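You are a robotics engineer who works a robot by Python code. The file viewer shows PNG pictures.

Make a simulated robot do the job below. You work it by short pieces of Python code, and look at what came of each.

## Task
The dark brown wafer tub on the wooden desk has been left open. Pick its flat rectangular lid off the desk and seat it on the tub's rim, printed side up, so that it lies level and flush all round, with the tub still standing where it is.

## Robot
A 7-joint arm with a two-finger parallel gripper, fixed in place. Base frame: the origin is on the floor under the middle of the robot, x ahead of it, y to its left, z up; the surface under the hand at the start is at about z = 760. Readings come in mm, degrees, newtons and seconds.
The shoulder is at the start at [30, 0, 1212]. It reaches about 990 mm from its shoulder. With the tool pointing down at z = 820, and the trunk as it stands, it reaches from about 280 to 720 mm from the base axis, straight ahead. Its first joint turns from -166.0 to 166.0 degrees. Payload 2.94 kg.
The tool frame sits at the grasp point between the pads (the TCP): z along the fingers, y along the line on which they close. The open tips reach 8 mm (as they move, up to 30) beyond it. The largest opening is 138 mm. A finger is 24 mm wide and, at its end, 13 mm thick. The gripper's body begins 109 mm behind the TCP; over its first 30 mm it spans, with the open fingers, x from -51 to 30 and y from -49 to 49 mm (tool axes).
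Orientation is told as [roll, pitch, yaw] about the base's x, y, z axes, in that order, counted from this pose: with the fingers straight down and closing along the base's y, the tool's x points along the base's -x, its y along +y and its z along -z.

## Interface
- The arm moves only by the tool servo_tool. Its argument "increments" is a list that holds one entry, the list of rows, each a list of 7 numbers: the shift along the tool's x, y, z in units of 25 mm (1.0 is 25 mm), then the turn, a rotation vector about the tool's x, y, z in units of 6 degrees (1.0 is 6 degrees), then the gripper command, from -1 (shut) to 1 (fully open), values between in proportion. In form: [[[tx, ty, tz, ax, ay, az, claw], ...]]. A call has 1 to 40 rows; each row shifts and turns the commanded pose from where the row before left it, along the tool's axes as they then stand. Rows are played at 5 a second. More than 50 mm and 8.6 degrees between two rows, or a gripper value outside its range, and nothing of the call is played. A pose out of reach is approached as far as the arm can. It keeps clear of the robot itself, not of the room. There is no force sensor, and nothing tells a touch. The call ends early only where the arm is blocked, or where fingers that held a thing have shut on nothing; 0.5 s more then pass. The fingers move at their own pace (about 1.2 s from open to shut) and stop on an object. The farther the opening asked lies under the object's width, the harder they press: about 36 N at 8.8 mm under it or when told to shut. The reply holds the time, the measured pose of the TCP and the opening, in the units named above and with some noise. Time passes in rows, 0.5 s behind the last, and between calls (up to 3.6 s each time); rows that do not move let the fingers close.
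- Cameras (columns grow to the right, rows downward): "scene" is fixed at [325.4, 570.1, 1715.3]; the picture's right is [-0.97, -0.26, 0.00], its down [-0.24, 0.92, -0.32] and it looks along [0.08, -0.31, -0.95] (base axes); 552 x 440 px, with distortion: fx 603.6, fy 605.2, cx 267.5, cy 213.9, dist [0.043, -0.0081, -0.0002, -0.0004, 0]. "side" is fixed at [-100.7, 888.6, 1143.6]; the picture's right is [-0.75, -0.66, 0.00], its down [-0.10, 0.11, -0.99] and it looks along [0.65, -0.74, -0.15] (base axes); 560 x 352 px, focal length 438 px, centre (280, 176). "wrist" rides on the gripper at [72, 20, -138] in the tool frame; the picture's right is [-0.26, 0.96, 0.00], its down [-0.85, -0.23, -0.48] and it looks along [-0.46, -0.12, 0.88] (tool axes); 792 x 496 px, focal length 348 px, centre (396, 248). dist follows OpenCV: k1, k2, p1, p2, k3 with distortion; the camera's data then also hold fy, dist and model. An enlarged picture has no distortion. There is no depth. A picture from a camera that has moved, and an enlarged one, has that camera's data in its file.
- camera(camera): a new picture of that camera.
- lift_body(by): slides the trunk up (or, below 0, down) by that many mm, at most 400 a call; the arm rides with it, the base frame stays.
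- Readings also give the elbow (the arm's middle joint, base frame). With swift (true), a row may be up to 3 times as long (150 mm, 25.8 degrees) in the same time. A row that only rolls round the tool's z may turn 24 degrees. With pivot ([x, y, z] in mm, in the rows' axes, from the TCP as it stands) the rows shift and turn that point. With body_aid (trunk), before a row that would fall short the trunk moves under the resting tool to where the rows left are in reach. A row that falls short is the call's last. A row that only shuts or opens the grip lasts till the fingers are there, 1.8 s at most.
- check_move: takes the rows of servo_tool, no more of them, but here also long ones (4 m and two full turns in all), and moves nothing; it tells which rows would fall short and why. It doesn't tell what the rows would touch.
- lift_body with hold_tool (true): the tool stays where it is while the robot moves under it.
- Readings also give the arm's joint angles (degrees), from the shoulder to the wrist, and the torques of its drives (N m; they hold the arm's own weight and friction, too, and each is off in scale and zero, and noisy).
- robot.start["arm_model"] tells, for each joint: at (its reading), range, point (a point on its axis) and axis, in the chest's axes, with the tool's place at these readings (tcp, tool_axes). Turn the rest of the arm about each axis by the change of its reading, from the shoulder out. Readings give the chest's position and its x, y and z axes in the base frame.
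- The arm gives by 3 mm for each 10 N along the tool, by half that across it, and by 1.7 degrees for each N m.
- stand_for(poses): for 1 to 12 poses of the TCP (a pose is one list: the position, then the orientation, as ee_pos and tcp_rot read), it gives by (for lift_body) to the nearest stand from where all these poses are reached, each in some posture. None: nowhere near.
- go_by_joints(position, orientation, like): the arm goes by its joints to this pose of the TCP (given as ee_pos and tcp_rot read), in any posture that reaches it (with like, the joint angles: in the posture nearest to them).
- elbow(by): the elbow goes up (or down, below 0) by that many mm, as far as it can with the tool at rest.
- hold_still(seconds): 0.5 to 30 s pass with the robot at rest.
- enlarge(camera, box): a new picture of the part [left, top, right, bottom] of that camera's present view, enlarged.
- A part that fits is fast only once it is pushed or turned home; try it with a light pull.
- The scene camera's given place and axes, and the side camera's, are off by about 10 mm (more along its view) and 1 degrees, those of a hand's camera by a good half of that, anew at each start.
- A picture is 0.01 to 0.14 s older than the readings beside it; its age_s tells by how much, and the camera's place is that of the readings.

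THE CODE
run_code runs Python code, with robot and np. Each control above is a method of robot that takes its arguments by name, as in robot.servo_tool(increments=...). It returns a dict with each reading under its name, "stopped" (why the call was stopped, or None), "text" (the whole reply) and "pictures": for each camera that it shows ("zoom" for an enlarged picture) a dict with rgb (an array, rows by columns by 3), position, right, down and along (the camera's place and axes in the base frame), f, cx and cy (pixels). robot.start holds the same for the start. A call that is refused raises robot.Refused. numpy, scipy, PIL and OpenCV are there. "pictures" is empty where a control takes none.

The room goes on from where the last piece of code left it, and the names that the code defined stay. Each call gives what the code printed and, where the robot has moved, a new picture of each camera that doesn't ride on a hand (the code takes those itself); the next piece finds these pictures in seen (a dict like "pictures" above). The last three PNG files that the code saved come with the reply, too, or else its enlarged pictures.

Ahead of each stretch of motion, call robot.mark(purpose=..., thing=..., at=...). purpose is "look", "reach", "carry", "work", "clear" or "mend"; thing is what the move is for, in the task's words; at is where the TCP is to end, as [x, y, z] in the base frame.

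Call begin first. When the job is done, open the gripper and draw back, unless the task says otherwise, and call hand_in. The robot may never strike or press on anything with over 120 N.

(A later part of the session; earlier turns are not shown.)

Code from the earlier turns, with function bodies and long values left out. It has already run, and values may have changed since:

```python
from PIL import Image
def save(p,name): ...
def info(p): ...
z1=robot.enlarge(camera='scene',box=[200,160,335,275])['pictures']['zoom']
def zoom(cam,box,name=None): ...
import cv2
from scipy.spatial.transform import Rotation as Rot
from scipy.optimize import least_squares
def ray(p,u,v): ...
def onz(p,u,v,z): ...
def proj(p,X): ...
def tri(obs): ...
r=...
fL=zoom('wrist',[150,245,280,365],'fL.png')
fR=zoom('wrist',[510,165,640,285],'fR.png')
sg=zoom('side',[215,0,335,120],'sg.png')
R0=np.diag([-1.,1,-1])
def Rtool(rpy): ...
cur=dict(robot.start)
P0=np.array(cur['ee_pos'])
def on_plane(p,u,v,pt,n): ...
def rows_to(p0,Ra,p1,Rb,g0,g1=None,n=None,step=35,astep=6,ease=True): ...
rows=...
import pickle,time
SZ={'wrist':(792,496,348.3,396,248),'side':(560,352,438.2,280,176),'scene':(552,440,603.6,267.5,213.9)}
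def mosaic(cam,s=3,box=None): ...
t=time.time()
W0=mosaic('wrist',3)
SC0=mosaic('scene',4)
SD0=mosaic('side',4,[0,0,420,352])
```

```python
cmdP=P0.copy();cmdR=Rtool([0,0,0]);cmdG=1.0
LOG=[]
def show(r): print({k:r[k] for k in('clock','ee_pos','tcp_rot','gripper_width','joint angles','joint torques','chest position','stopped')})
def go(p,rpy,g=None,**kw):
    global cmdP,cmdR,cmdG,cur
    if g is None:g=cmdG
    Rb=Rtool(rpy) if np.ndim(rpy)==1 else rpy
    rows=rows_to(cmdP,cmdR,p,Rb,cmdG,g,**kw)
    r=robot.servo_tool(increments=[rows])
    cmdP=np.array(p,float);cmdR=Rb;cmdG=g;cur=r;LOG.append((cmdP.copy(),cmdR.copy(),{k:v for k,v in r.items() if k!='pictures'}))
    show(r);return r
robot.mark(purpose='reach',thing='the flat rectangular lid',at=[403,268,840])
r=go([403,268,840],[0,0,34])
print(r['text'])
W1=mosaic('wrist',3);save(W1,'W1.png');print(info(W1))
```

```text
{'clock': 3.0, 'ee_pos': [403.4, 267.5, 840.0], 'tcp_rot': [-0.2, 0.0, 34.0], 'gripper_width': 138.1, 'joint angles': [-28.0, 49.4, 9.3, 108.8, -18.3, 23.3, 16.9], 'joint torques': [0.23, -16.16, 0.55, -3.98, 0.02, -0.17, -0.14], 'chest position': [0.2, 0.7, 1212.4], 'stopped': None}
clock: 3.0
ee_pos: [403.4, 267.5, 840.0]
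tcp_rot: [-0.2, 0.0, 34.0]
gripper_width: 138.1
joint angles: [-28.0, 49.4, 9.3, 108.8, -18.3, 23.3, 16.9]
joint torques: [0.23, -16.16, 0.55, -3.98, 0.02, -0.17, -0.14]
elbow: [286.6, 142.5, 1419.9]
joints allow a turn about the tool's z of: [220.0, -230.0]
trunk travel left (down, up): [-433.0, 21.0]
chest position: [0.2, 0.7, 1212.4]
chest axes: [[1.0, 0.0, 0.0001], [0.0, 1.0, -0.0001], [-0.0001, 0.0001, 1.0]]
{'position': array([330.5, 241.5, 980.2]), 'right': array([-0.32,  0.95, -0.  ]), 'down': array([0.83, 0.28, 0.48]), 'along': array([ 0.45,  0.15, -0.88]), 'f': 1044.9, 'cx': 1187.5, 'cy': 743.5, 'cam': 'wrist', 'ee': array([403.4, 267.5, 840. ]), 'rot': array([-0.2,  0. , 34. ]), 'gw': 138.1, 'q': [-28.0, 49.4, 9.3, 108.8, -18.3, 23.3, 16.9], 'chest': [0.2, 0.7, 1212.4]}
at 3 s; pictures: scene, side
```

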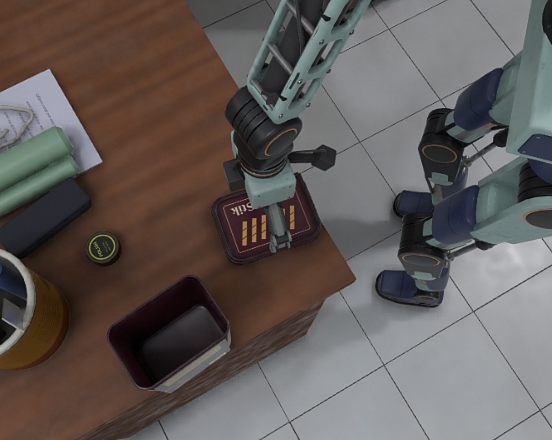

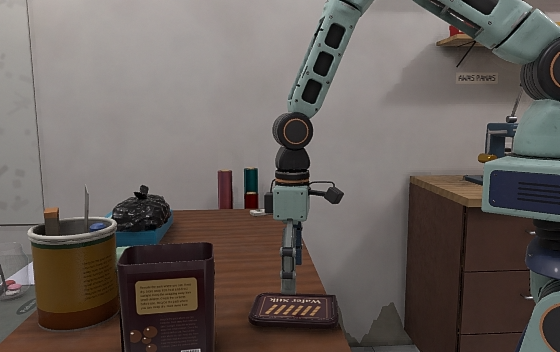

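View /workdir/runs/start0/W1.png

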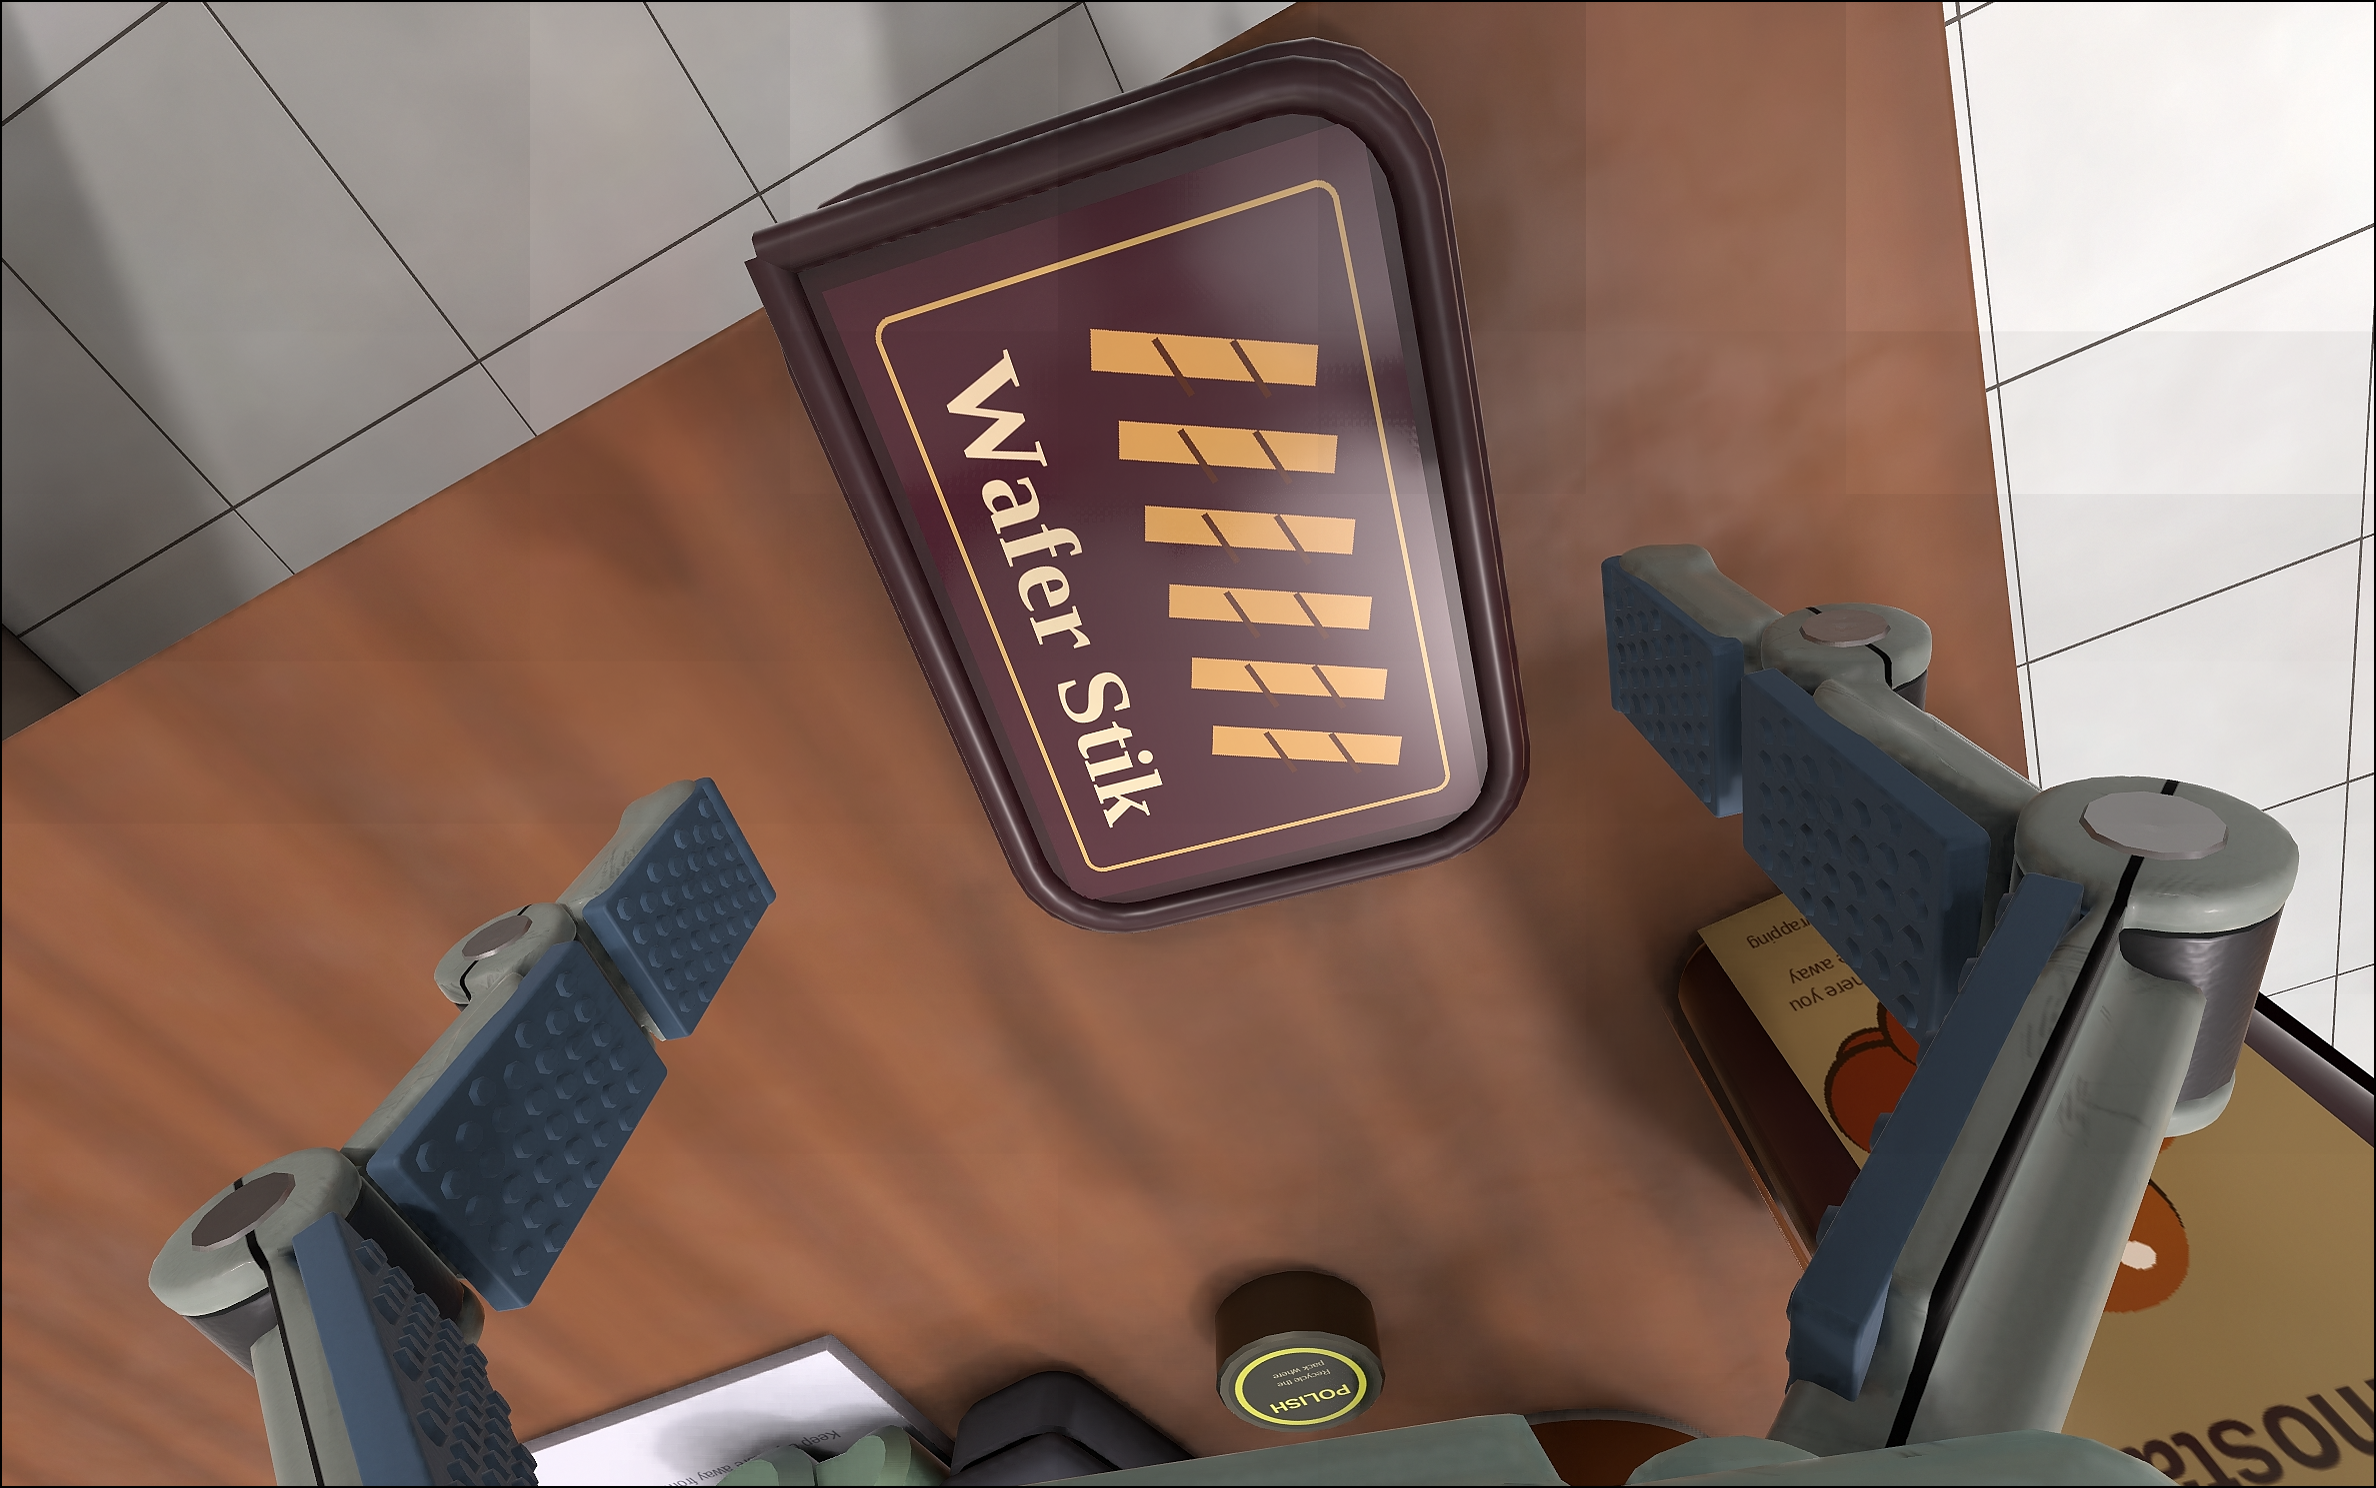

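```python
SC1=mosaic('scene',6,[200,130,345,275]);SD1=mosaic('side',6,[235,170,355,340])
save(SC1,'SC1.png');save(SD1,'SD1.png')
```

```text
at 3 s; pictures: SC1.png, SD1.png
```

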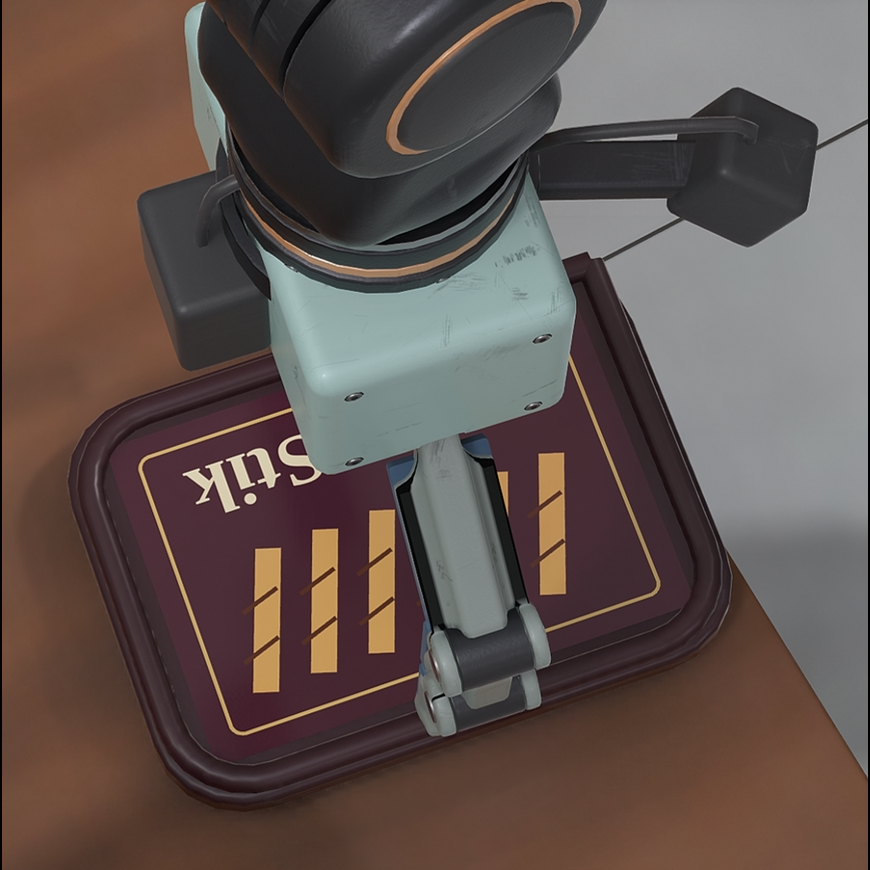

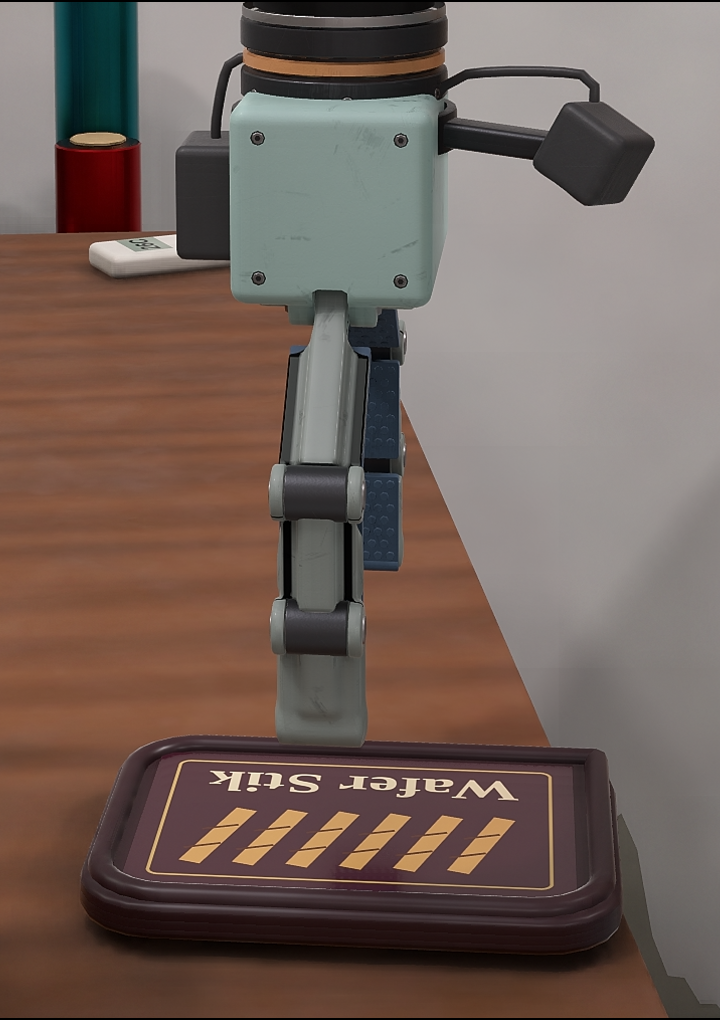

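```python
def camR(p):
    M=np.c_[p['right'],p['down'],p['along']];U,_,V=np.linalg.svd(M);return U@V
for p in (W0,W1):
    Rt=Rtool(p['rot']);print(Rt.T@(p['position']-p['ee']),np.degrees(Rot.from_matrix(Rt.T@camR(p)).as_rotvec()))
# lid print correspondences through homographies from W1
def gold(im):
    im=im.astype(np.float32);g=im[...,1]
    return g
def Hfit(src,dst,pa,pb,mask_poly,blur=2.0):
    H=cv2.getPerspectiveTransform(np.float32(pa),np.float32(pb)).astype(np.float32)
    return Hrefine(src,dst,H,mask_poly,blur)
def hp(g,b): return cv2.GaussianBlur(g,(0,0),b)-cv2.GaussianBlur(g,(0,0),b*5)
def Hrefine(src,dst,H,mask_poly,blur=2.0,dmask=None):
    a=gold(src['rgb']);H=H.astype(float)
    m=np.zeros(a.shape,np.uint8);cv2.fillPoly(m,[np.int32(mask_poly)],255)
    x,y,w,h=cv2.boundingRect(np.int32(mask_poly));x-=30;y-=30;w+=60;h+=60
    T=np.array([[1,0,x],[0,1,y],[0,0,1.]])
    a=a[y:y+h,x:x+w];m=m[y:y+h,x:x+w]
    for bl in (blur*2,blur,blur):
        b=cv2.warpPerspective(gold(dst['rgb']),H@T,(w,h),flags=cv2.INTER_CUBIC|cv2.WARP_INVERSE_MAP)
        cc,D=cv2.findTransformECC(hp(a,bl),hp(b,bl),np.eye(3,dtype=np.float32),cv2.MOTION_HOMOGRAPHY,(3,100,1e-7),m,1)
        H=H@T@D@np.linalg.inv(T)
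    return H,cc
def ap(H,P): return cv2.perspectiveTransform(np.float64(P)[None],H)[0]
poly=[(860,310),(1345,160),(1462,795),(1085,885)]
pa=[(1091,329),(1318,346),(1399,765),(1212,754)]
grid=np.array([(900,330),(1320,200),(1440,780),(1100,860),(1200,560)],float)
k=2208/2156
Hs={}
for n,p,pb in [('W0',W0,[(1017,256),(1088,203),(1243,338),(1175,391)]),('SC0',SC0,np.array([(1148,803),(1149,894),(946,959),(947,865)])*k),('SD0',SD0,[(1283,1227),(1260,1263),(1059,1254),(1092,1219)]),('SD1',SD1,[(515,820),(474,874),(178,861),(229,808)])]:
    Hs[n],cc=Hfit(W1,p,pa,pb,poly,3);print(n,cc,ap(Hs[n],pa).round(1).tolist())
def crop(p,pts,name,r=20,s=6):
    ims=[]
    for (u,v) in pts:
        M=np.array([[s,0,r*s-s*u],[0,s,r*s-s*v]],float)
        c=cv2.warpAffine(p['rgb'],M,(2*r*s,2*r*s),flags=cv2.INTER_CUBIC)
        cv2.drawMarker(c,(r*s,r*s),(255,0,0),cv2.MARKER_CROSS,10,1);ims.append(c)
    return ims
fl={'W0':[(333,68),(289,338),(624,233),(554,469),(497,664),(989,119),(881,377),(791,587),(712,763),(1616,166),(2033,46),(2215,211),(1991,450)],
'W1':[(759,193),(479,361),(233,508),(1998,386),(2026,663),(2362,537),(2349,783),(2337,975),(1959,15)],
'SC0':(np.array([(1516,119),(1717,393),(1406,556),(1498,1421),(1844,1214),(1130,1642),(2097,1592)])*k).tolist()}
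for n,p in (('W0',W0),('W1',W1),('SC0',SC0)):
    print(n,[onz(p,*q,0)[:2].round().tolist() for q in fl[n]])
```

```text
[  72.8   17.4 -139.2] [-19.95 -26.07 102.72]
[  74.98   18.72 -140.27] [-19.93 -25.97 102.76]
W0 0.9844065813232319 [[1017.0, 253.8], [1093.7, 202.7], [1243.5, 344.7], [1167.7, 390.6]]
SC0 0.986416868795289 [[1175.5, 821.7], [1176.4, 915.7], [968.0, 982.2], [969.8, 885.6]]
SD0 0.9757255938824642 [[1282.8, 1226.9], [1251.6, 1262.2], [1058.0, 1252.7], [1097.3, 1217.9]]
SD1 0.9798807766296377 [[514.3, 820.6], [467.6, 873.5], [177.2, 859.2], [236.2, 807.1]]
W0 [[16.0, -526.0], [232.0, -745.0], [235.0, -311.0], [448.0, -528.0], [662.0, -746.0], [239.0, 121.0], [453.0, -95.0], [666.0, -312.0], [879.0, -537.0], [458.0, 763.0], [461.0, 1189.0], [676.0, 1400.0], [888.0, 1185.0]]
W1 [[457.0, -94.0], [672.0, -313.0], [887.0, -533.0], [253.0, 982.0], [468.0, 1191.0], [255.0, 1406.0], [472.0, 1619.0], [686.0, 1827.0], [35.0, 768.0]]
SC0 [[251.0, -723.0], [40.0, -505.0], [256.0, -296.0], [52.0, 348.0], [-163.0, 139.0], [267.0, 559.0], [-372.0, 355.0]]
at 3 s; pictures: none, as the robot has not moved
```

```python
V={'W0':W0,'W1':W1,'SC0':SC0,'SD0':SD0,'SC1':SC1,'SD1':SD1}
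stop={'W0':0,'SC0':0,'SD0':0,'W1':1,'SC1':1,'SD1':1}
STOPS={0:(np.array([419.2,293.1,1158.8]),Rtool([0,0,0])),1:(np.array([403.3,267.6,840]),Rtool([-0.1,0,34]))}
OBS=[] # view, point name, uv, sigma
def add(v,n,uv,s=1.0,k=1): OBS.append((v,n,np.array(uv,float)*k,s))
for i,g in enumerate(grid):
    add('W1',f'lid{i}',g,0.4)
    for n in Hs: add(n,f'lid{i}',ap(Hs[n],[g])[0],0.4)
for n,p in (('W0',W0),('W1',W1),('SC0',SC0)):
    for q in fl[n]:
        X=onz(p,*q,0);add(n,'fl_%d_%d'%(round((X[0]-455)/213),round((X[1]+95)/213)),q,1.2)
add('W0','pap1',(1216,839),1.5);add('SC0','pap1',(403,633),1.5,k);add('W1','pap1',(830,1348),4)
add('W0','pap2',(1069,1061),1.5);add('SC0','pap2',(199,275),1.5,k)
add('W0','pol',(1447,714));add('W1','pol',(1300,1387),1.5);add('SC0','pol',(401,965),1,k)
add('W0','rb1',(553,1325),2);add('SD0','rb1',(1114,828),2);add('W0','rb2',(602,1331),2);add('SD0','rb2',(1079,831),2)
add('W0','dc',(484,1336),2);add('SD0','dc',(1157,832),2)
add('W0','lab1',(1454,338),1.5);add('W1','lab1',(1698,930),1.5)
add('SC0','lab2',(882,1320),2,k);add('SD0','lab2',(815,1077),2)
# tool points
for v,pts,kk in [('SC0',[(746,242),(954,294),(767,353),(959,401)],k),('SC1',[(353,396),(542,339),(353,461),(533,406)],1),('SD0',[(989,21),(1062,5),(990,125),(1063,112)],1),('SD1',[(257.5,137.5),(401,140.5),(258,278),(400.5,281)],1)]:
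    for i,q in enumerate(pts): add(v,f'T_scr{i}',q,1.0,kk)
for v in('W0','W1'):
    add(v,'T_pinA-',(497,936),2);add(v,'T_pinA+',(1845,628),2);add(v,'T_pinB-',(243,1211),3);add(v,'T_pinB+',(2154,824),3)
    add(v,'T_tip+-',(711,778),3);add(v,'T_tip--',(776,897),3);add(v,'T_tip++',(1602,562),3);add(v,'T_tip-+',(1612,708),3)
add('SD0','T_pinB+',(989,242),1.5);add('SD0','T_pinA+',(993,343),1.5);add('SD0','T_pinB-',(1241,271),1.5);add('SD0','T_pinA-',(1239,357),1.5)
add('SD0','T_tip--',(1182,437),1.5);add('SD0','T_tip++',(1014,436),1.5)
add('SD1','T_tip+-',(398,569),2)
RW=Rot.from_rotvec(np.radians([-19.94,-26.02,102.74])).as_matrix();PW=np.array([73.5,18.5,-139.5])
def rv(x): return Rot.from_rotvec(np.radians(x)).as_matrix()
PAR={'scene':np.zeros(6),'side':np.zeros(6),'wrist':np.zeros(6),'scr':np.array([22,37,-115,-158.,0]),'pin':np.array([13,78,-30,78,-70.]),'tip':np.array([11.,69,7.5])}
def toolpose(P,s):
    d=P['stop%d'%s];return STOPS[s][0]+d[:3],rv(d[3:])@STOPS[s][1]
def campose(P,v):
    p=V[v];d=P[p['cam']]
    if p['cam']=='wrist':
        t,R=toolpose(P,stop[v]);return t+R@(PW+d[:3]),R@rv(d[3:])@RW
    return p['position']+d[:3],rv(d[3:])@camR(p)
def toolpt(P,n):
    sg=lambda c:1 if c=='+' else -1
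    if n[:3]=='scr':
        i=int(n[3]);a=P['scr'];return np.array([a[4]+a[0]*(1 if i%2 else -1),a[1],a[3] if i<2 else a[2]])
    if n[:3]=='pin':
        a=P['pin'];j=1 if n[3]=='A' else 3;return np.array([a[0],sg(n[4])*a[j],a[j+1]])
    a=P['tip'];return np.array([sg(n[3])*a[0],sg(n[4])*a[1],a[2]])
def point(P,v,n):
    if n[:2]=='T_':
        t,R=toolpose(P,stop[v]);return t+R@toolpt(P,n[2:])
    return P[n]
def cal(v,P=None):
    P=P or PAR;t,R=campose(P,v);q=dict(V[v]);q.update(position=t,right=R[:,0],down=R[:,1],along=R[:,2]);return q
def resid(P,detail=False):
    C={v:cal(v,P) for v in V};r=[]
    for v,n,uv,s in OBS:
        e=(proj(C[v],point(P,v,n))[0]-uv);r.append(e/s)
        if detail and np.linalg.norm(e/s)>2:print(v,n,e)
    for c,a,b in(('scene',12,1),('side',12,1),('wrist',6,.6)): r+= [P[c][:3]/a,P[c][3:]/b]
    for s in STOPS: r+=[P['stop%d'%s][:3]/0.5,P['stop%d'%s][3:]/0.1]
    r.append((P['tip']-[11,69.3,7.5])/[1,.7,.7]);r.append([P['scr'][4]/1.])
    r.append([P[n][2]/3 for n in P if n[:3]=='fl_'])
    return np.concatenate(r)
def solve():
    global PAR
    for s in STOPS: PAR.setdefault('stop%d'%s,np.zeros(6))
    for v,n,uv,s in OBS:
        if n[1]!='_' and n not in PAR:
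            o=[(cal(a),*c) for a,b,c,d in OBS if b==n]
            PAR[n]=onz(*o[0],0) if n[:3]=='fl_' else tri(o)[0]
    ks=list(PAR);ix=np.cumsum([0]+[len(PAR[a]) for a in ks])
    un=lambda x:{a:x[ix[i]:ix[i+1]] for i,a in enumerate(ks)}
    s=least_squares(lambda x:resid(un(x)),np.concatenate([PAR[a] for a in ks]),loss='soft_l1',f_scale=2,x_scale='jac',max_nfev=40)
    PAR=un(s.x);sd=un(np.sqrt(np.diag(np.linalg.pinv(s.jac.T@s.jac))))
    print('cost',s.cost,len(s.fun)-len(s.x));resid(PAR,True)
    for a in ks:
        if a[:3]!='fl_':print(a,PAR[a],sd[a])
solve()
```

```text
cost 15.364928617772541 130
W0 fl_2_-2 [ 2.83 -0.26]
scene [-5.39 -0.07  6.81  0.2   0.69  0.78] [1.38 1.53 1.94 0.09 0.09 0.11]
side [-5.5  -1.24  2.27 -0.1  -0.52 -0.17] [1.73 1.78 2.13 0.12 0.11 0.12]
wrist [ 0.21  4.92  4.23 -0.35 -0.12 -0.52] [0.38 0.37 0.86 0.09 0.1  0.08]
scr [  21.04   47.24 -123.   -165.04    0.21] [0.08 0.37 0.84 0.88 0.37]
pin [ 13.47  82.6  -29.36  83.65 -69.25] [0.3  0.35 0.83 0.38 0.82]
tip [11.93 69.31  7.41] [0.18 0.27 0.69]
stop0 [ 0.2   0.1  -0.16  0.02 -0.03 -0.04] [0.45 0.43 0.49 0.07 0.07 0.07]
stop1 [-0.18 -0.1   0.18 -0.01 -0.02  0.02] [0.45 0.43 0.48 0.07 0.07 0.07]
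lid0 [368.13 206.51 776.56] [0.58 0.51 1.02]
lid1 [324.37 269.09 776.73] [0.59 0.49 0.99]
lid2 [420.52 338.29 776.78] [0.58 0.51 0.97]
lid3 [465.68 273.7  776.63] [0.6  0.52 1.  ]
lid4 [390.52 271.25 776.68] [0.57 0.49 0.98]
pap1 [692.23 247.8  764.84] [1.35 1.02 1.94]
pap2 [847.72 103.51 761.39] [2.88 2.18 4.06]
pol [634.36 392.58 781.85] [0.92 0.8  1.22]
rb1 [ 998.62 -374.46  778.12] [6.74 7.23 4.77]
rb2 [1014.63 -340.24  778.79] [6.72 6.82 4.68]
dc [1026.49 -471.03  753.81] [7.54 8.67 5.36]
lab1 [444.75 426.07 764.21] [0.91 1.07 1.57]
lab2 [390.28 490.37 914.83] [0.88 0.85 1.29]
at 3 s; pictures: none, as the robot has not moved
```

```python
from scipy.ndimage import map_coordinates,gaussian_filter1d
def Rz(a): return Rot.from_euler('z',a,degrees=True).as_matrix()
def rect(p,c,R,hx=90,hy=70,s=5,gam=0.7,gridstep=10):
    xs=np.arange(-hx*s,hx*s+1)/s;ys=np.arange(hy*s,-hy*s-1,-1)/s
    X,Y=np.meshgrid(xs,ys);Q=np.c_[X.ravel(),Y.ravel(),0*X.ravel()]@R.T+c
    uv=proj(p,Q).reshape(*X.shape,2).astype(np.float32)
    im=cv2.remap(np.asarray(p['rgb']),uv[...,0],uv[...,1],cv2.INTER_CUBIC)
    return (255*(im/255.)**gam).astype(np.uint8),xs,ys
# gold frame centre
c=np.array([395,272,776.7]);yaw=34.5
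for it in range(3):
    im,xs,ys=rect(cal('W1'),c,Rz(yaw),s=10,gam=1);g=im[...,0].astype(float)-im[...,2]
    def pk(prof,ax,lo,hi):
        m=(ax>lo)&(ax<hi);w=prof[m]-prof[m].min();w=np.clip(w-w.max()/2,0,None);return (w*ax[m]).sum()/w.sum()
    xx=np.arange(-50,51,5);
    top=[pk(g[:,np.argmin(abs(xs-x))],ys,37,43) for x in xx];bot=[pk(g[:,np.argmin(abs(xs-x))],ys,-43,-38) for x in xx]
    yy=np.arange(-30,31,5)
    le=[pk(g[np.argmin(abs(ys-y))],xs,-64,-57) for y in yy];ri=[pk(g[np.argmin(abs(ys-y))],xs,57,64) for y in yy]
    ft,fb,fl_,fr=np.polyfit(xx,top,1),np.polyfit(xx,bot,1),np.polyfit(yy,le,1),np.polyfit(yy,ri,1)
    print([(round(np.degrees(f[0]),2),round(f[1],2)) for f in(ft,fb,fl_,fr)])
    c=c+Rz(yaw)@[(fl_[1]+fr[1])/2,(ft[1]+fb[1])/2,0];yaw+=np.degrees(ft[0]+fb[0])/2
print(c,yaw);LIDC=c.copy();LIDYAW=yaw
def rr(a,b,r,n=8):
    P=[]
    for sx,sy,a0 in((1,1,0),(-1,1,90),(-1,-1,180),(1,-1,270)):
        for t in np.radians(a0+np.linspace(0,90,n)): P.append([sx*(a-r)+r*np.cos(t),sy*(b-r)+r*np.sin(t),0])
    return np.array(P)
def draw(p,curves,s=1,pad=40,gam=0.7):
    uv=[proj(p,c_) for c_,col in curves];A=np.vstack(uv);lo=np.maximum(A.min(0)-pad,0).astype(int);hi=(A.max(0)+pad).astype(int)
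    im=np.asarray(p['rgb'])[lo[1]:hi[1],lo[0]:hi[0]];im=(255*(im/255.)**gam).astype(np.uint8)
    im=cv2.resize(im,None,fx=s,fy=s,interpolation=cv2.INTER_CUBIC)
    for u,(c_,col) in zip(uv,curves): cv2.polylines(im,[np.int32(((u-lo+.5)*s-.5)*16)],True,col,1,cv2.LINE_AA,4)
    return im
im,xs,ys=rect(cal('W1'),LIDC,Rz(LIDYAW),s=6);Image.fromarray(im).save('a.png')
im,xs,ys=rect(cal('W0'),LIDC,Rz(LIDYAW),s=6);Image.fromarray(im).save('b.png')
cur_=[(rr(77,57,20)@Rz(LIDYAW).T+LIDC+[0,0,dz],col) for dz,col in((0,(0,255,0)),(-16.7,(0,255,255)))]
Image.fromarray(draw(cal('SD1'),cur_,2)).save('c.png')
```

```text
[(np.float64(0.87), np.float64(41.1)), (np.float64(0.67), np.float64(-42.33)), (np.float64(-0.84), np.float64(-61.98)), (np.float64(-0.87), np.float64(61.36))]
[(np.float64(0.05), np.float64(41.69)), (np.float64(0.04), np.float64(-41.76)), (np.float64(-0.07), np.float64(-61.66)), (np.float64(-0.05), np.float64(61.66))]
[(np.float64(0.01), np.float64(41.73)), (np.float64(-0.0), np.float64(-41.73)), (np.float64(-0.02), np.float64(-61.66)), (np.float64(0.01), np.float64(61.66))]
[395.12 271.29 776.7 ] 35.31522175425622
at 3 s; pictures: a.png, b.png, c.png
```

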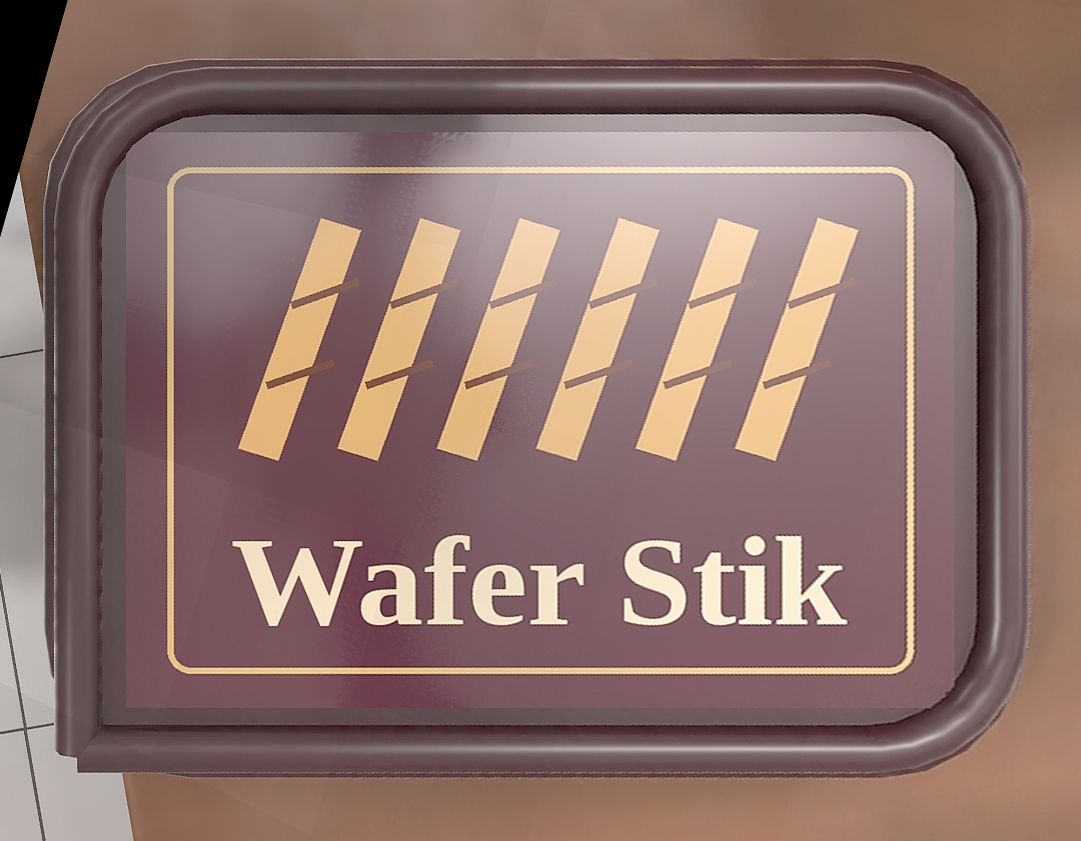

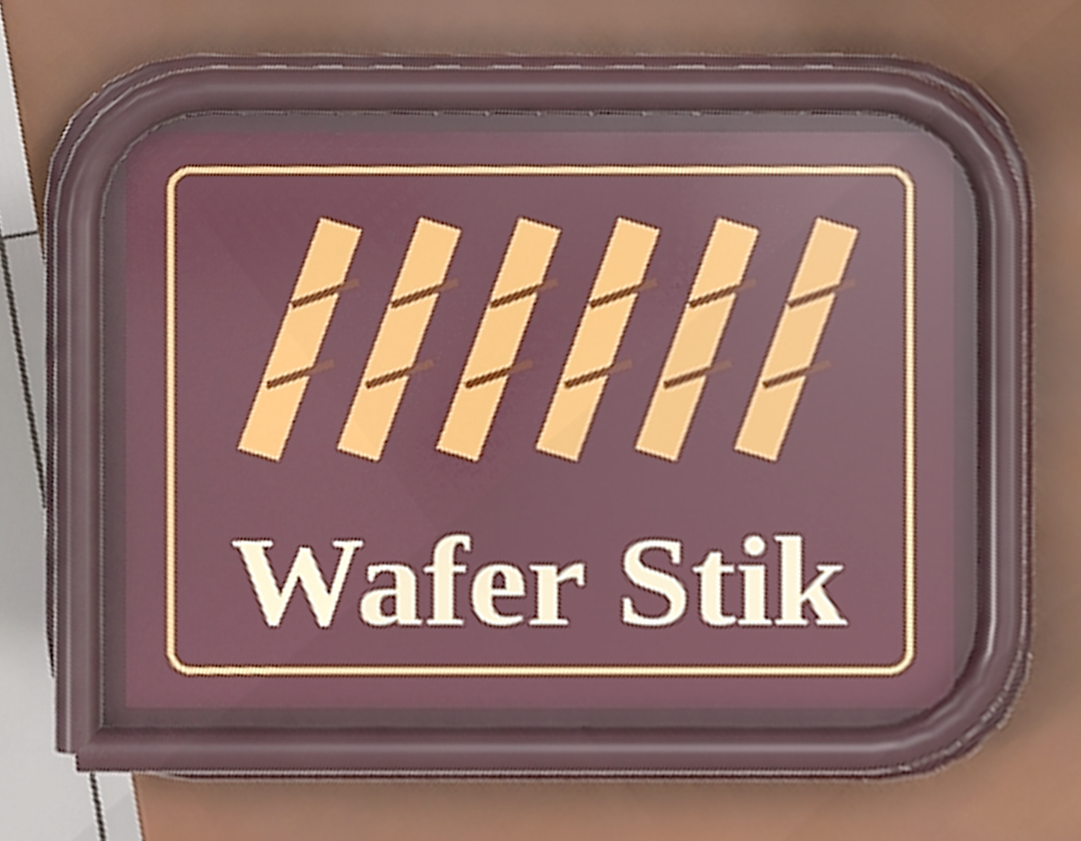

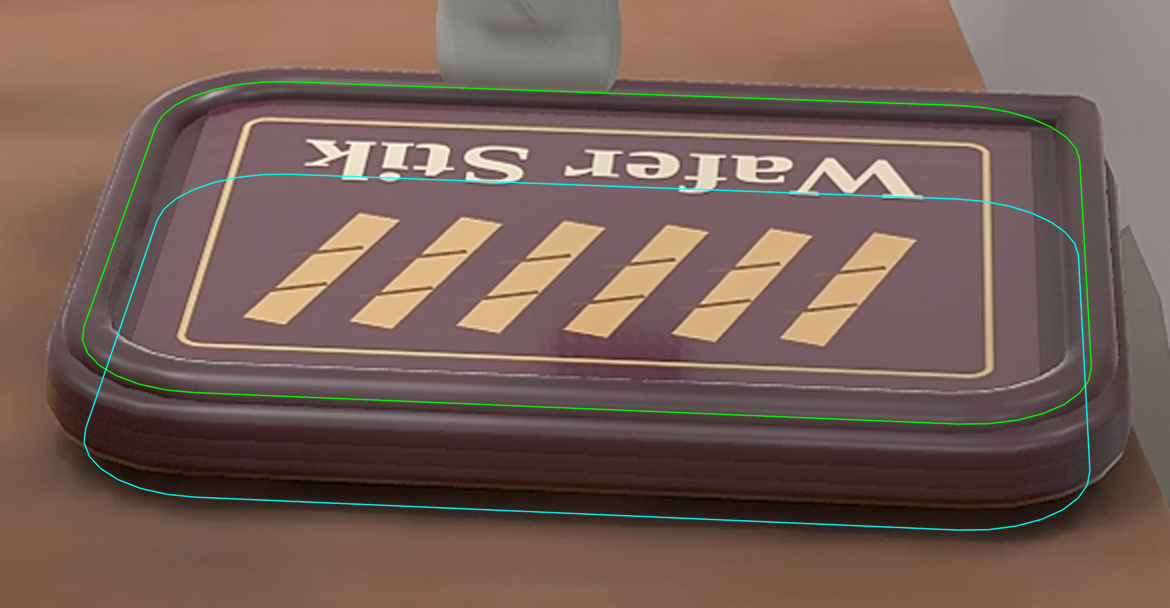

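```python
def edgepts(p,uv,nrm,rng,sig=1.0,mode='any'):
    im=np.log(np.asarray(p['rgb']).astype(float)+15);t=np.arange(-rng,rng+.01,.25);out=[];S=[]
    for q,n in zip(uv,nrm):
        tg=np.array([-n[1],n[0]]);pr=0
        for o in(-2,-1,0,1,2):
            Q=q+t[:,None]*n+o*tg
            pr=pr+np.stack([map_coordinates(im[...,c_],[Q[:,1],Q[:,0]],order=1,mode='nearest') for c_ in range(3)],1)/5
        d=gaussian_filter1d(pr,sig*4,axis=0,order=1)*4
        g=np.linalg.norm(d,axis=1) if mode=='any' else (d[:,0]-d[:,2] if mode=='desk' else d.sum(1))
        i=np.argmax(g);out.append(q+t[i]*n);S.append(g[i])
    return np.array(out),np.array(S)
# desk edge: planes through the edge line from several views
def line(p,a,b,rng=6,mode='any',n=40):
    a=np.array(a,float);b=np.array(b,float);uv=a+np.linspace(0,1,n)[:,None]*(b-a);d=(b-a)/np.linalg.norm(b-a)
    return edgepts(p,uv,[np.array([-d[1],d[0]])]*n,rng,mode=mode)[0]
E={'W0':line(W0,(905,345),(730,760)),'W1':line(W1,(90,691),(750,319)),'SC0':np.vstack([line(SC0,np.array((985,430))*k,np.array((1135,672))*k),line(SC0,np.array((1270,893))*k,np.array((1385,1078))*k)]),'SD0':line(SD0,(1162,843),(1303,1170))}
for z in(756,758,760,762,764):
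    o=[]
    for v in E:
        X=np.array([onz(cal(v),*q,z) for q in E[v]])@Rz(-45.6);f=np.polyfit(X[:,0]-150,X[:,1],1);o.append((v,round(float(np.degrees(f[0])),2),round(float(f[1]),2)))
    print(z,o)
for n,v in (('a','W0'),('b','SC0')):
    im,xs,ys=rect(cal(v),np.array([467,501,930]),Rz(51),100,80,s=5);Image.fromarray(im).save(n+'.png')
Image.fromarray(draw(cal('SD0'),[(rr(80,59,20)@Rz(51).T+[467,501,930],(0,255,0))],2)).save('c.png')
```

```text
756 [('W0', 0.61, 392.59), ('W1', 0.64, 392.76), ('SC0', 0.68, 392.55), ('SD0', 0.72, 392.3)]
758 [('W0', 0.61, 392.88), ('W1', 0.64, 392.9), ('SC0', 0.68, 393.04), ('SD0', 0.72, 393.14)]
760 [('W0', 0.61, 393.17), ('W1', 0.64, 393.04), ('SC0', 0.68, 393.53), ('SD0', 0.72, 393.98)]
762 [('W0', 0.61, 393.46), ('W1', 0.64, 393.18), ('SC0', 0.68, 394.03), ('SD0', 0.72, 394.82)]
764 [('W0', 0.61, 393.74), ('W1', 0.64, 393.32), ('SC0', 0.68, 394.52), ('SD0', 0.72, 395.66)]
at 3 s; pictures: a.png, b.png, c.png
```

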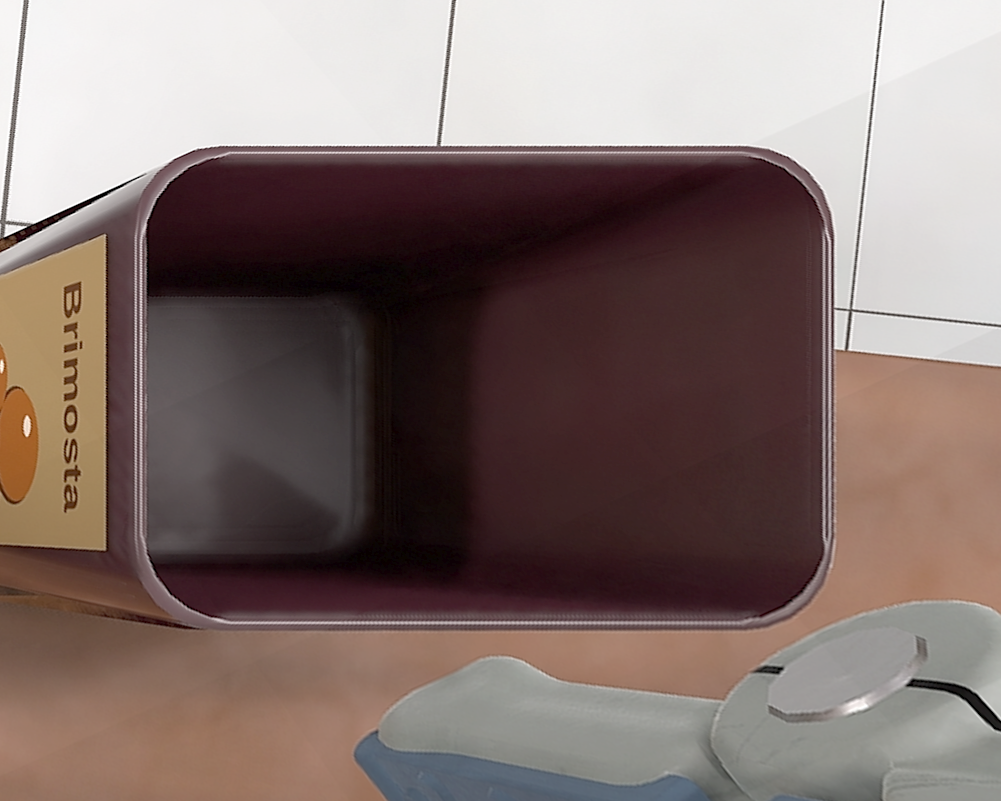

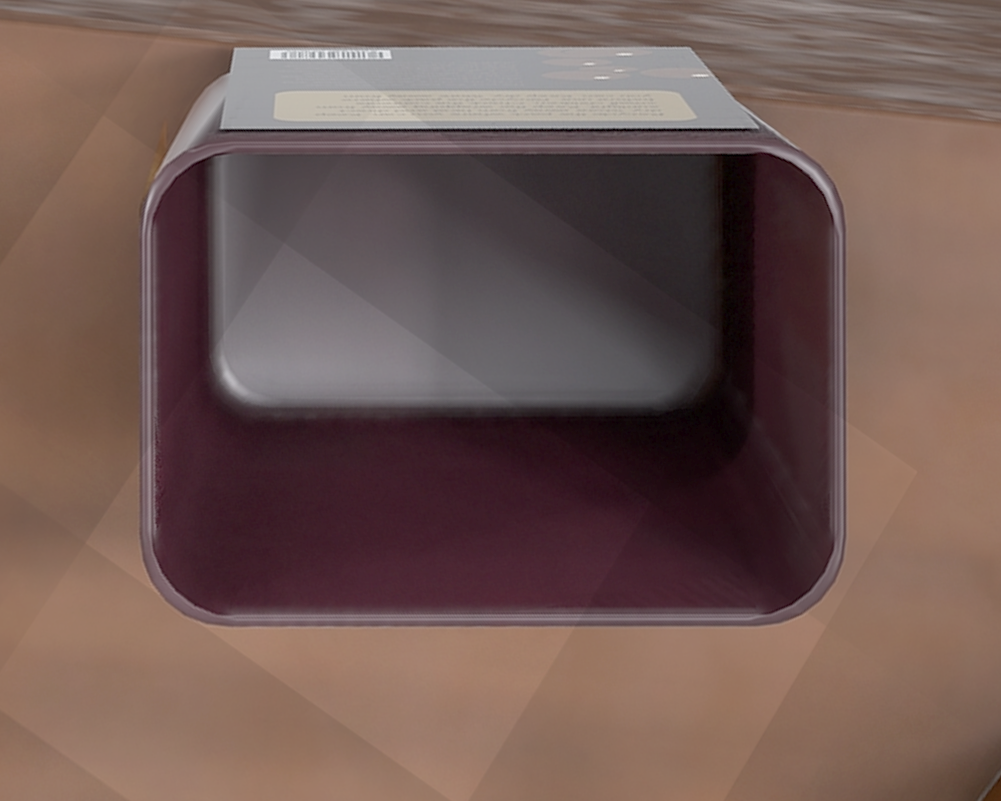

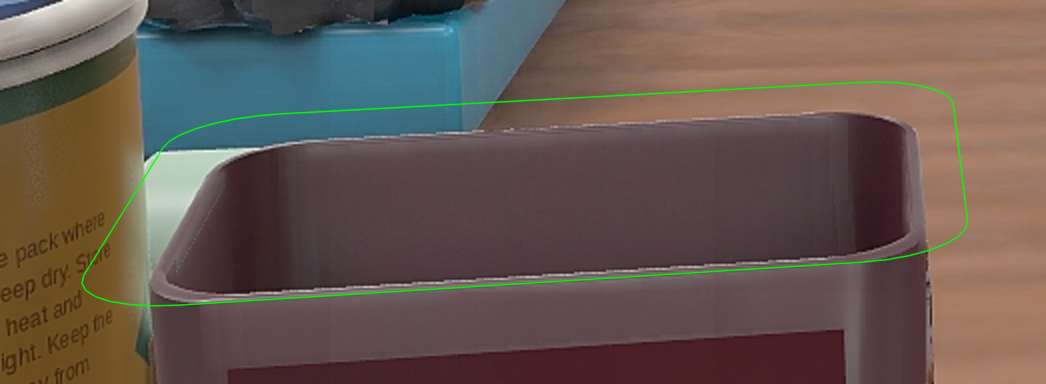

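```python
SCt=mosaic('scene',6,[98,265,240,402]);SDt=mosaic('side',6,[105,232,230,352])
V['SCt']=SCt;V['SDt']=SDt;stop['SCt']=stop['SDt']=1
c0=np.array([467,501,930.])
# edge samples from the rectified pictures (outer silhouette and the occluding inner edge)
def rim_samples(v,spec,z=930,c0=c0):
    p=cal(v);out=[]
    for axis,val,lo,hi,kind,rng in spec:
        t=np.linspace(lo,hi,25);L=np.c_[t*0+val,t,0*t] if axis==0 else np.c_[t,t*0+val,0*t]
        uv=proj(p,L@Rz(51).T+c0);d=uv[-1]-uv[0];d/=np.linalg.norm(d)
        e,s=edgepts(p,uv,[np.array([-d[1],d[0]])]*25,rng)
        out.append((v,axis,np.sign(val),kind,e))
    return out
RS=rim_samples('W0',[(1,50.8,-50,45,'o',3),(1,-45.8,-50,45,'o',3),(0,66.8,-25,30,'o',3),(0,-70.4,-25,30,'i',3)])
RS+=rim_samples('SCt',[(1,49.2,-50,45,'i',4),(1,-45.2,-50,45,'o',4),(0,69.2,-25,30,'o',4),(0,-71.8,-25,30,'o',4)])
def rres(x):
    r=[]
    for v,axis,sg_,kind,e in RS:
        p=cal(v);X=(np.array([onz(p,*q,x[2]) for q in e])-x[:3])@Rz(x[3])
        r.append(sg_*X[:,axis]-(x[4+axis]-(x[6] if kind=='i' else 0)))
    return np.concatenate(r)
s=least_squares(rres,[467,501,928,51,70,48,2.5],loss='soft_l1',f_scale=.2);print(s.x,np.std(s.fun),s.fun.reshape(-1,25).mean(1));TUB=s.x
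cv=[(rr(TUB[4],TUB[5],19)@Rz(TUB[3]).T+TUB[:3],(0,255,0))]
Image.fromarray(draw(cal('SDt'),cv,2)).save('a.png')
Image.fromarray(draw(cal('SCt'),cv,1)).save('b.png')
cur_=[(rr(83,61.5,28)@Rz(LIDYAW).T+LIDC+[0,0,dz],col) for dz,col in((-2,(0,255,0)),(-12,(255,255,0)),(-18.5,(0,255,255)))]
Image.fromarray(draw(cal('SD1'),cur_,2,gam=.5)).save('c.png')
```

```text
[464.22 501.85 926.14  51.03  70.8   48.92   2.79] 0.13950570146055982 [ 0.03  0.04 -0.1   0.03 -0.02 -0.04 -0.02 -0.03]
at 3 s; pictures: a.png, b.png, c.png
```

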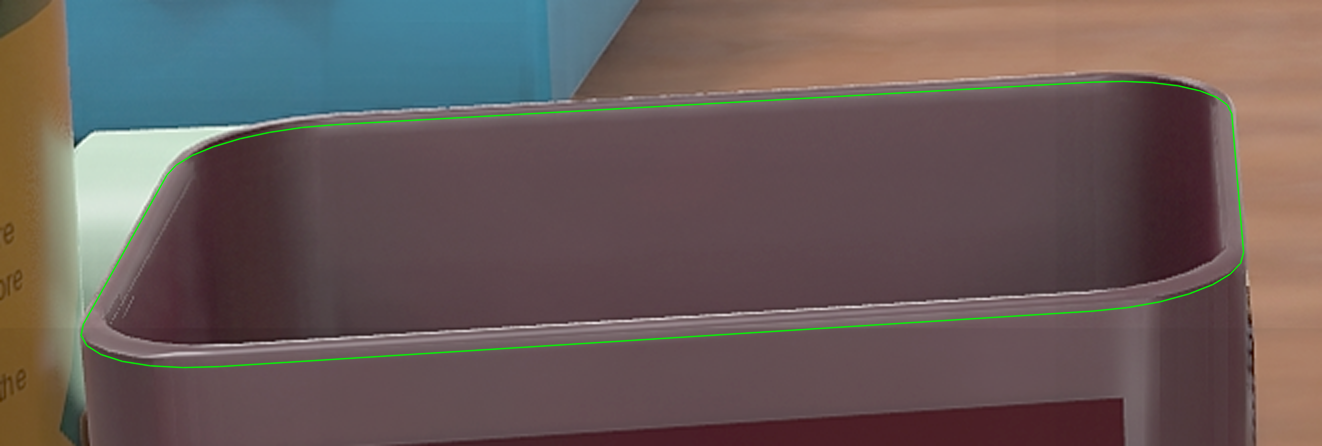

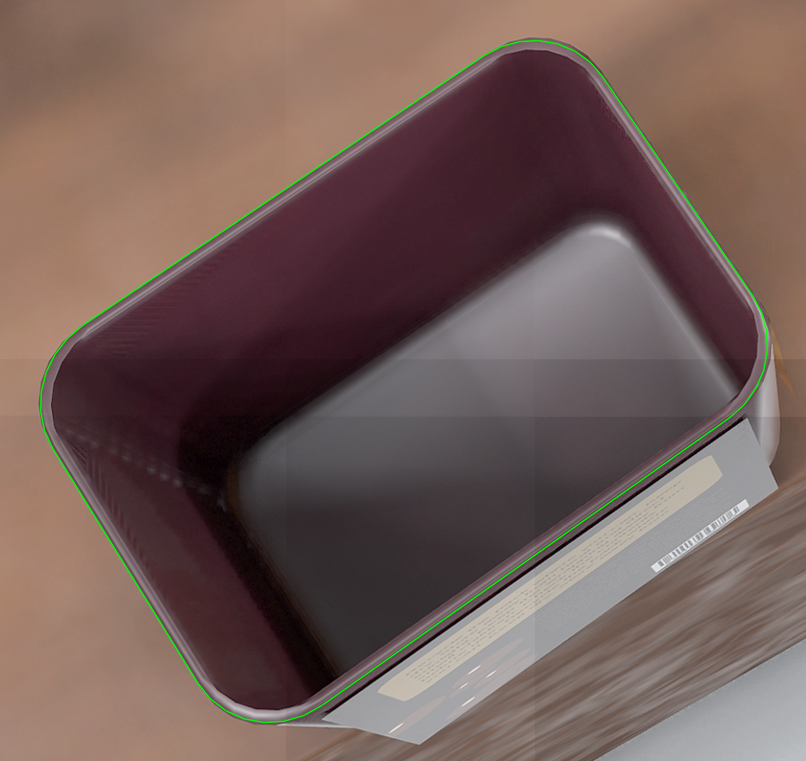

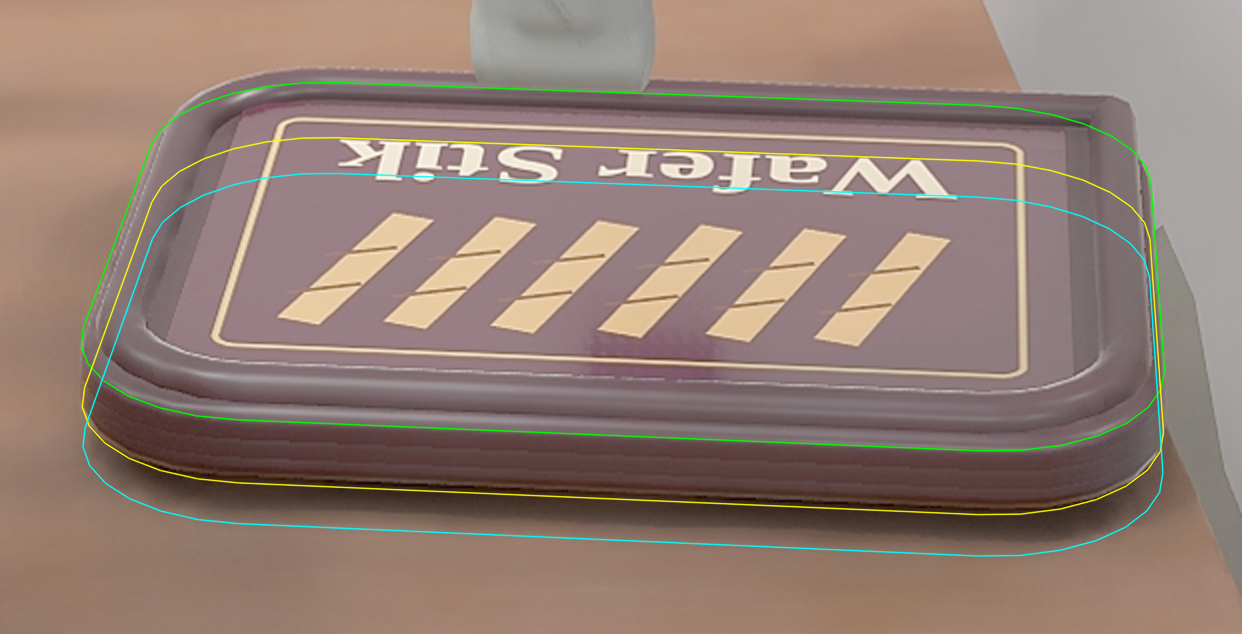

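```python
def path_rows(Ps,Rs,Gs):
    rows=[];p,R=cmdP,cmdR
    for q,S,g in zip(Ps,Rs,Gs):
        rows.append([float(v) for v in(*(R.T@(np.array(q)-p)/25),*(np.degrees(Rot.from_matrix(R.T@S).as_rotvec())/6),g)]);p,R=np.array(q,float),S
    return rows
def play(Ps,Rs,Gs):
    global cmdP,cmdR,cmdG,cur
    r=robot.servo_tool(increments=[path_rows(Ps,Rs,Gs)])
    cmdP=np.array(Ps[-1],float);cmdR=Rs[-1];cmdG=Gs[-1];cur=r;LOG.append((cmdP.copy(),cmdR.copy(),{k:v for k,v in r.items() if k!='pictures'}))
    show(r);return r
sm=lambda t:(lambda u:3*u*u-2*u**3)(np.clip(t,0,1))
def slerp(A,B,s): return A@Rot.from_rotvec(Rot.from_matrix(A.T@B).as_rotvec()*s).as_matrix()
G=np.array([395.1,271.4,778.5]);n=6;t=np.arange(1,n+1)/n
Ps=[np.r_[cmdP[:2]+(G-cmdP)[:2]*sm(u/.7),cmdP[2]+(G-cmdP)[2]*sm(u)] for u in t]
Rs=[slerp(cmdR,Rtool([0,0,35.3]),sm(u/.7)) for u in t]
robot.mark(purpose='reach',thing='the flat rectangular lid',at=G.tolist())
r=play(Ps,Rs,[1]*n)
W2=mosaic('wrist',2);SD2=mosaic('side',6,[240,215,350,345]);SC2=mosaic('scene',6,[200,150,345,290])
save(W2,'W2.png');save(SD2,'SD2.png');save(SC2,'SC2.png')
```

```text
{'clock': 4.5, 'ee_pos': [394.6, 269.7, 778.7], 'tcp_rot': [-0.1, 0.1, 35.2], 'gripper_width': 138.1, 'joint angles': [-31.0, 57.9, 6.7, 105.9, -19.4, 17.4, 18.0], 'joint torques': [0.12, -17.4, 0.47, -3.21, 0.06, -0.12, -0.18], 'chest position': [0.3, 0.6, 1212.4], 'stopped': None}
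at 5 s; pictures: scene, side, W2.png, SD2.png, SC2.png
```

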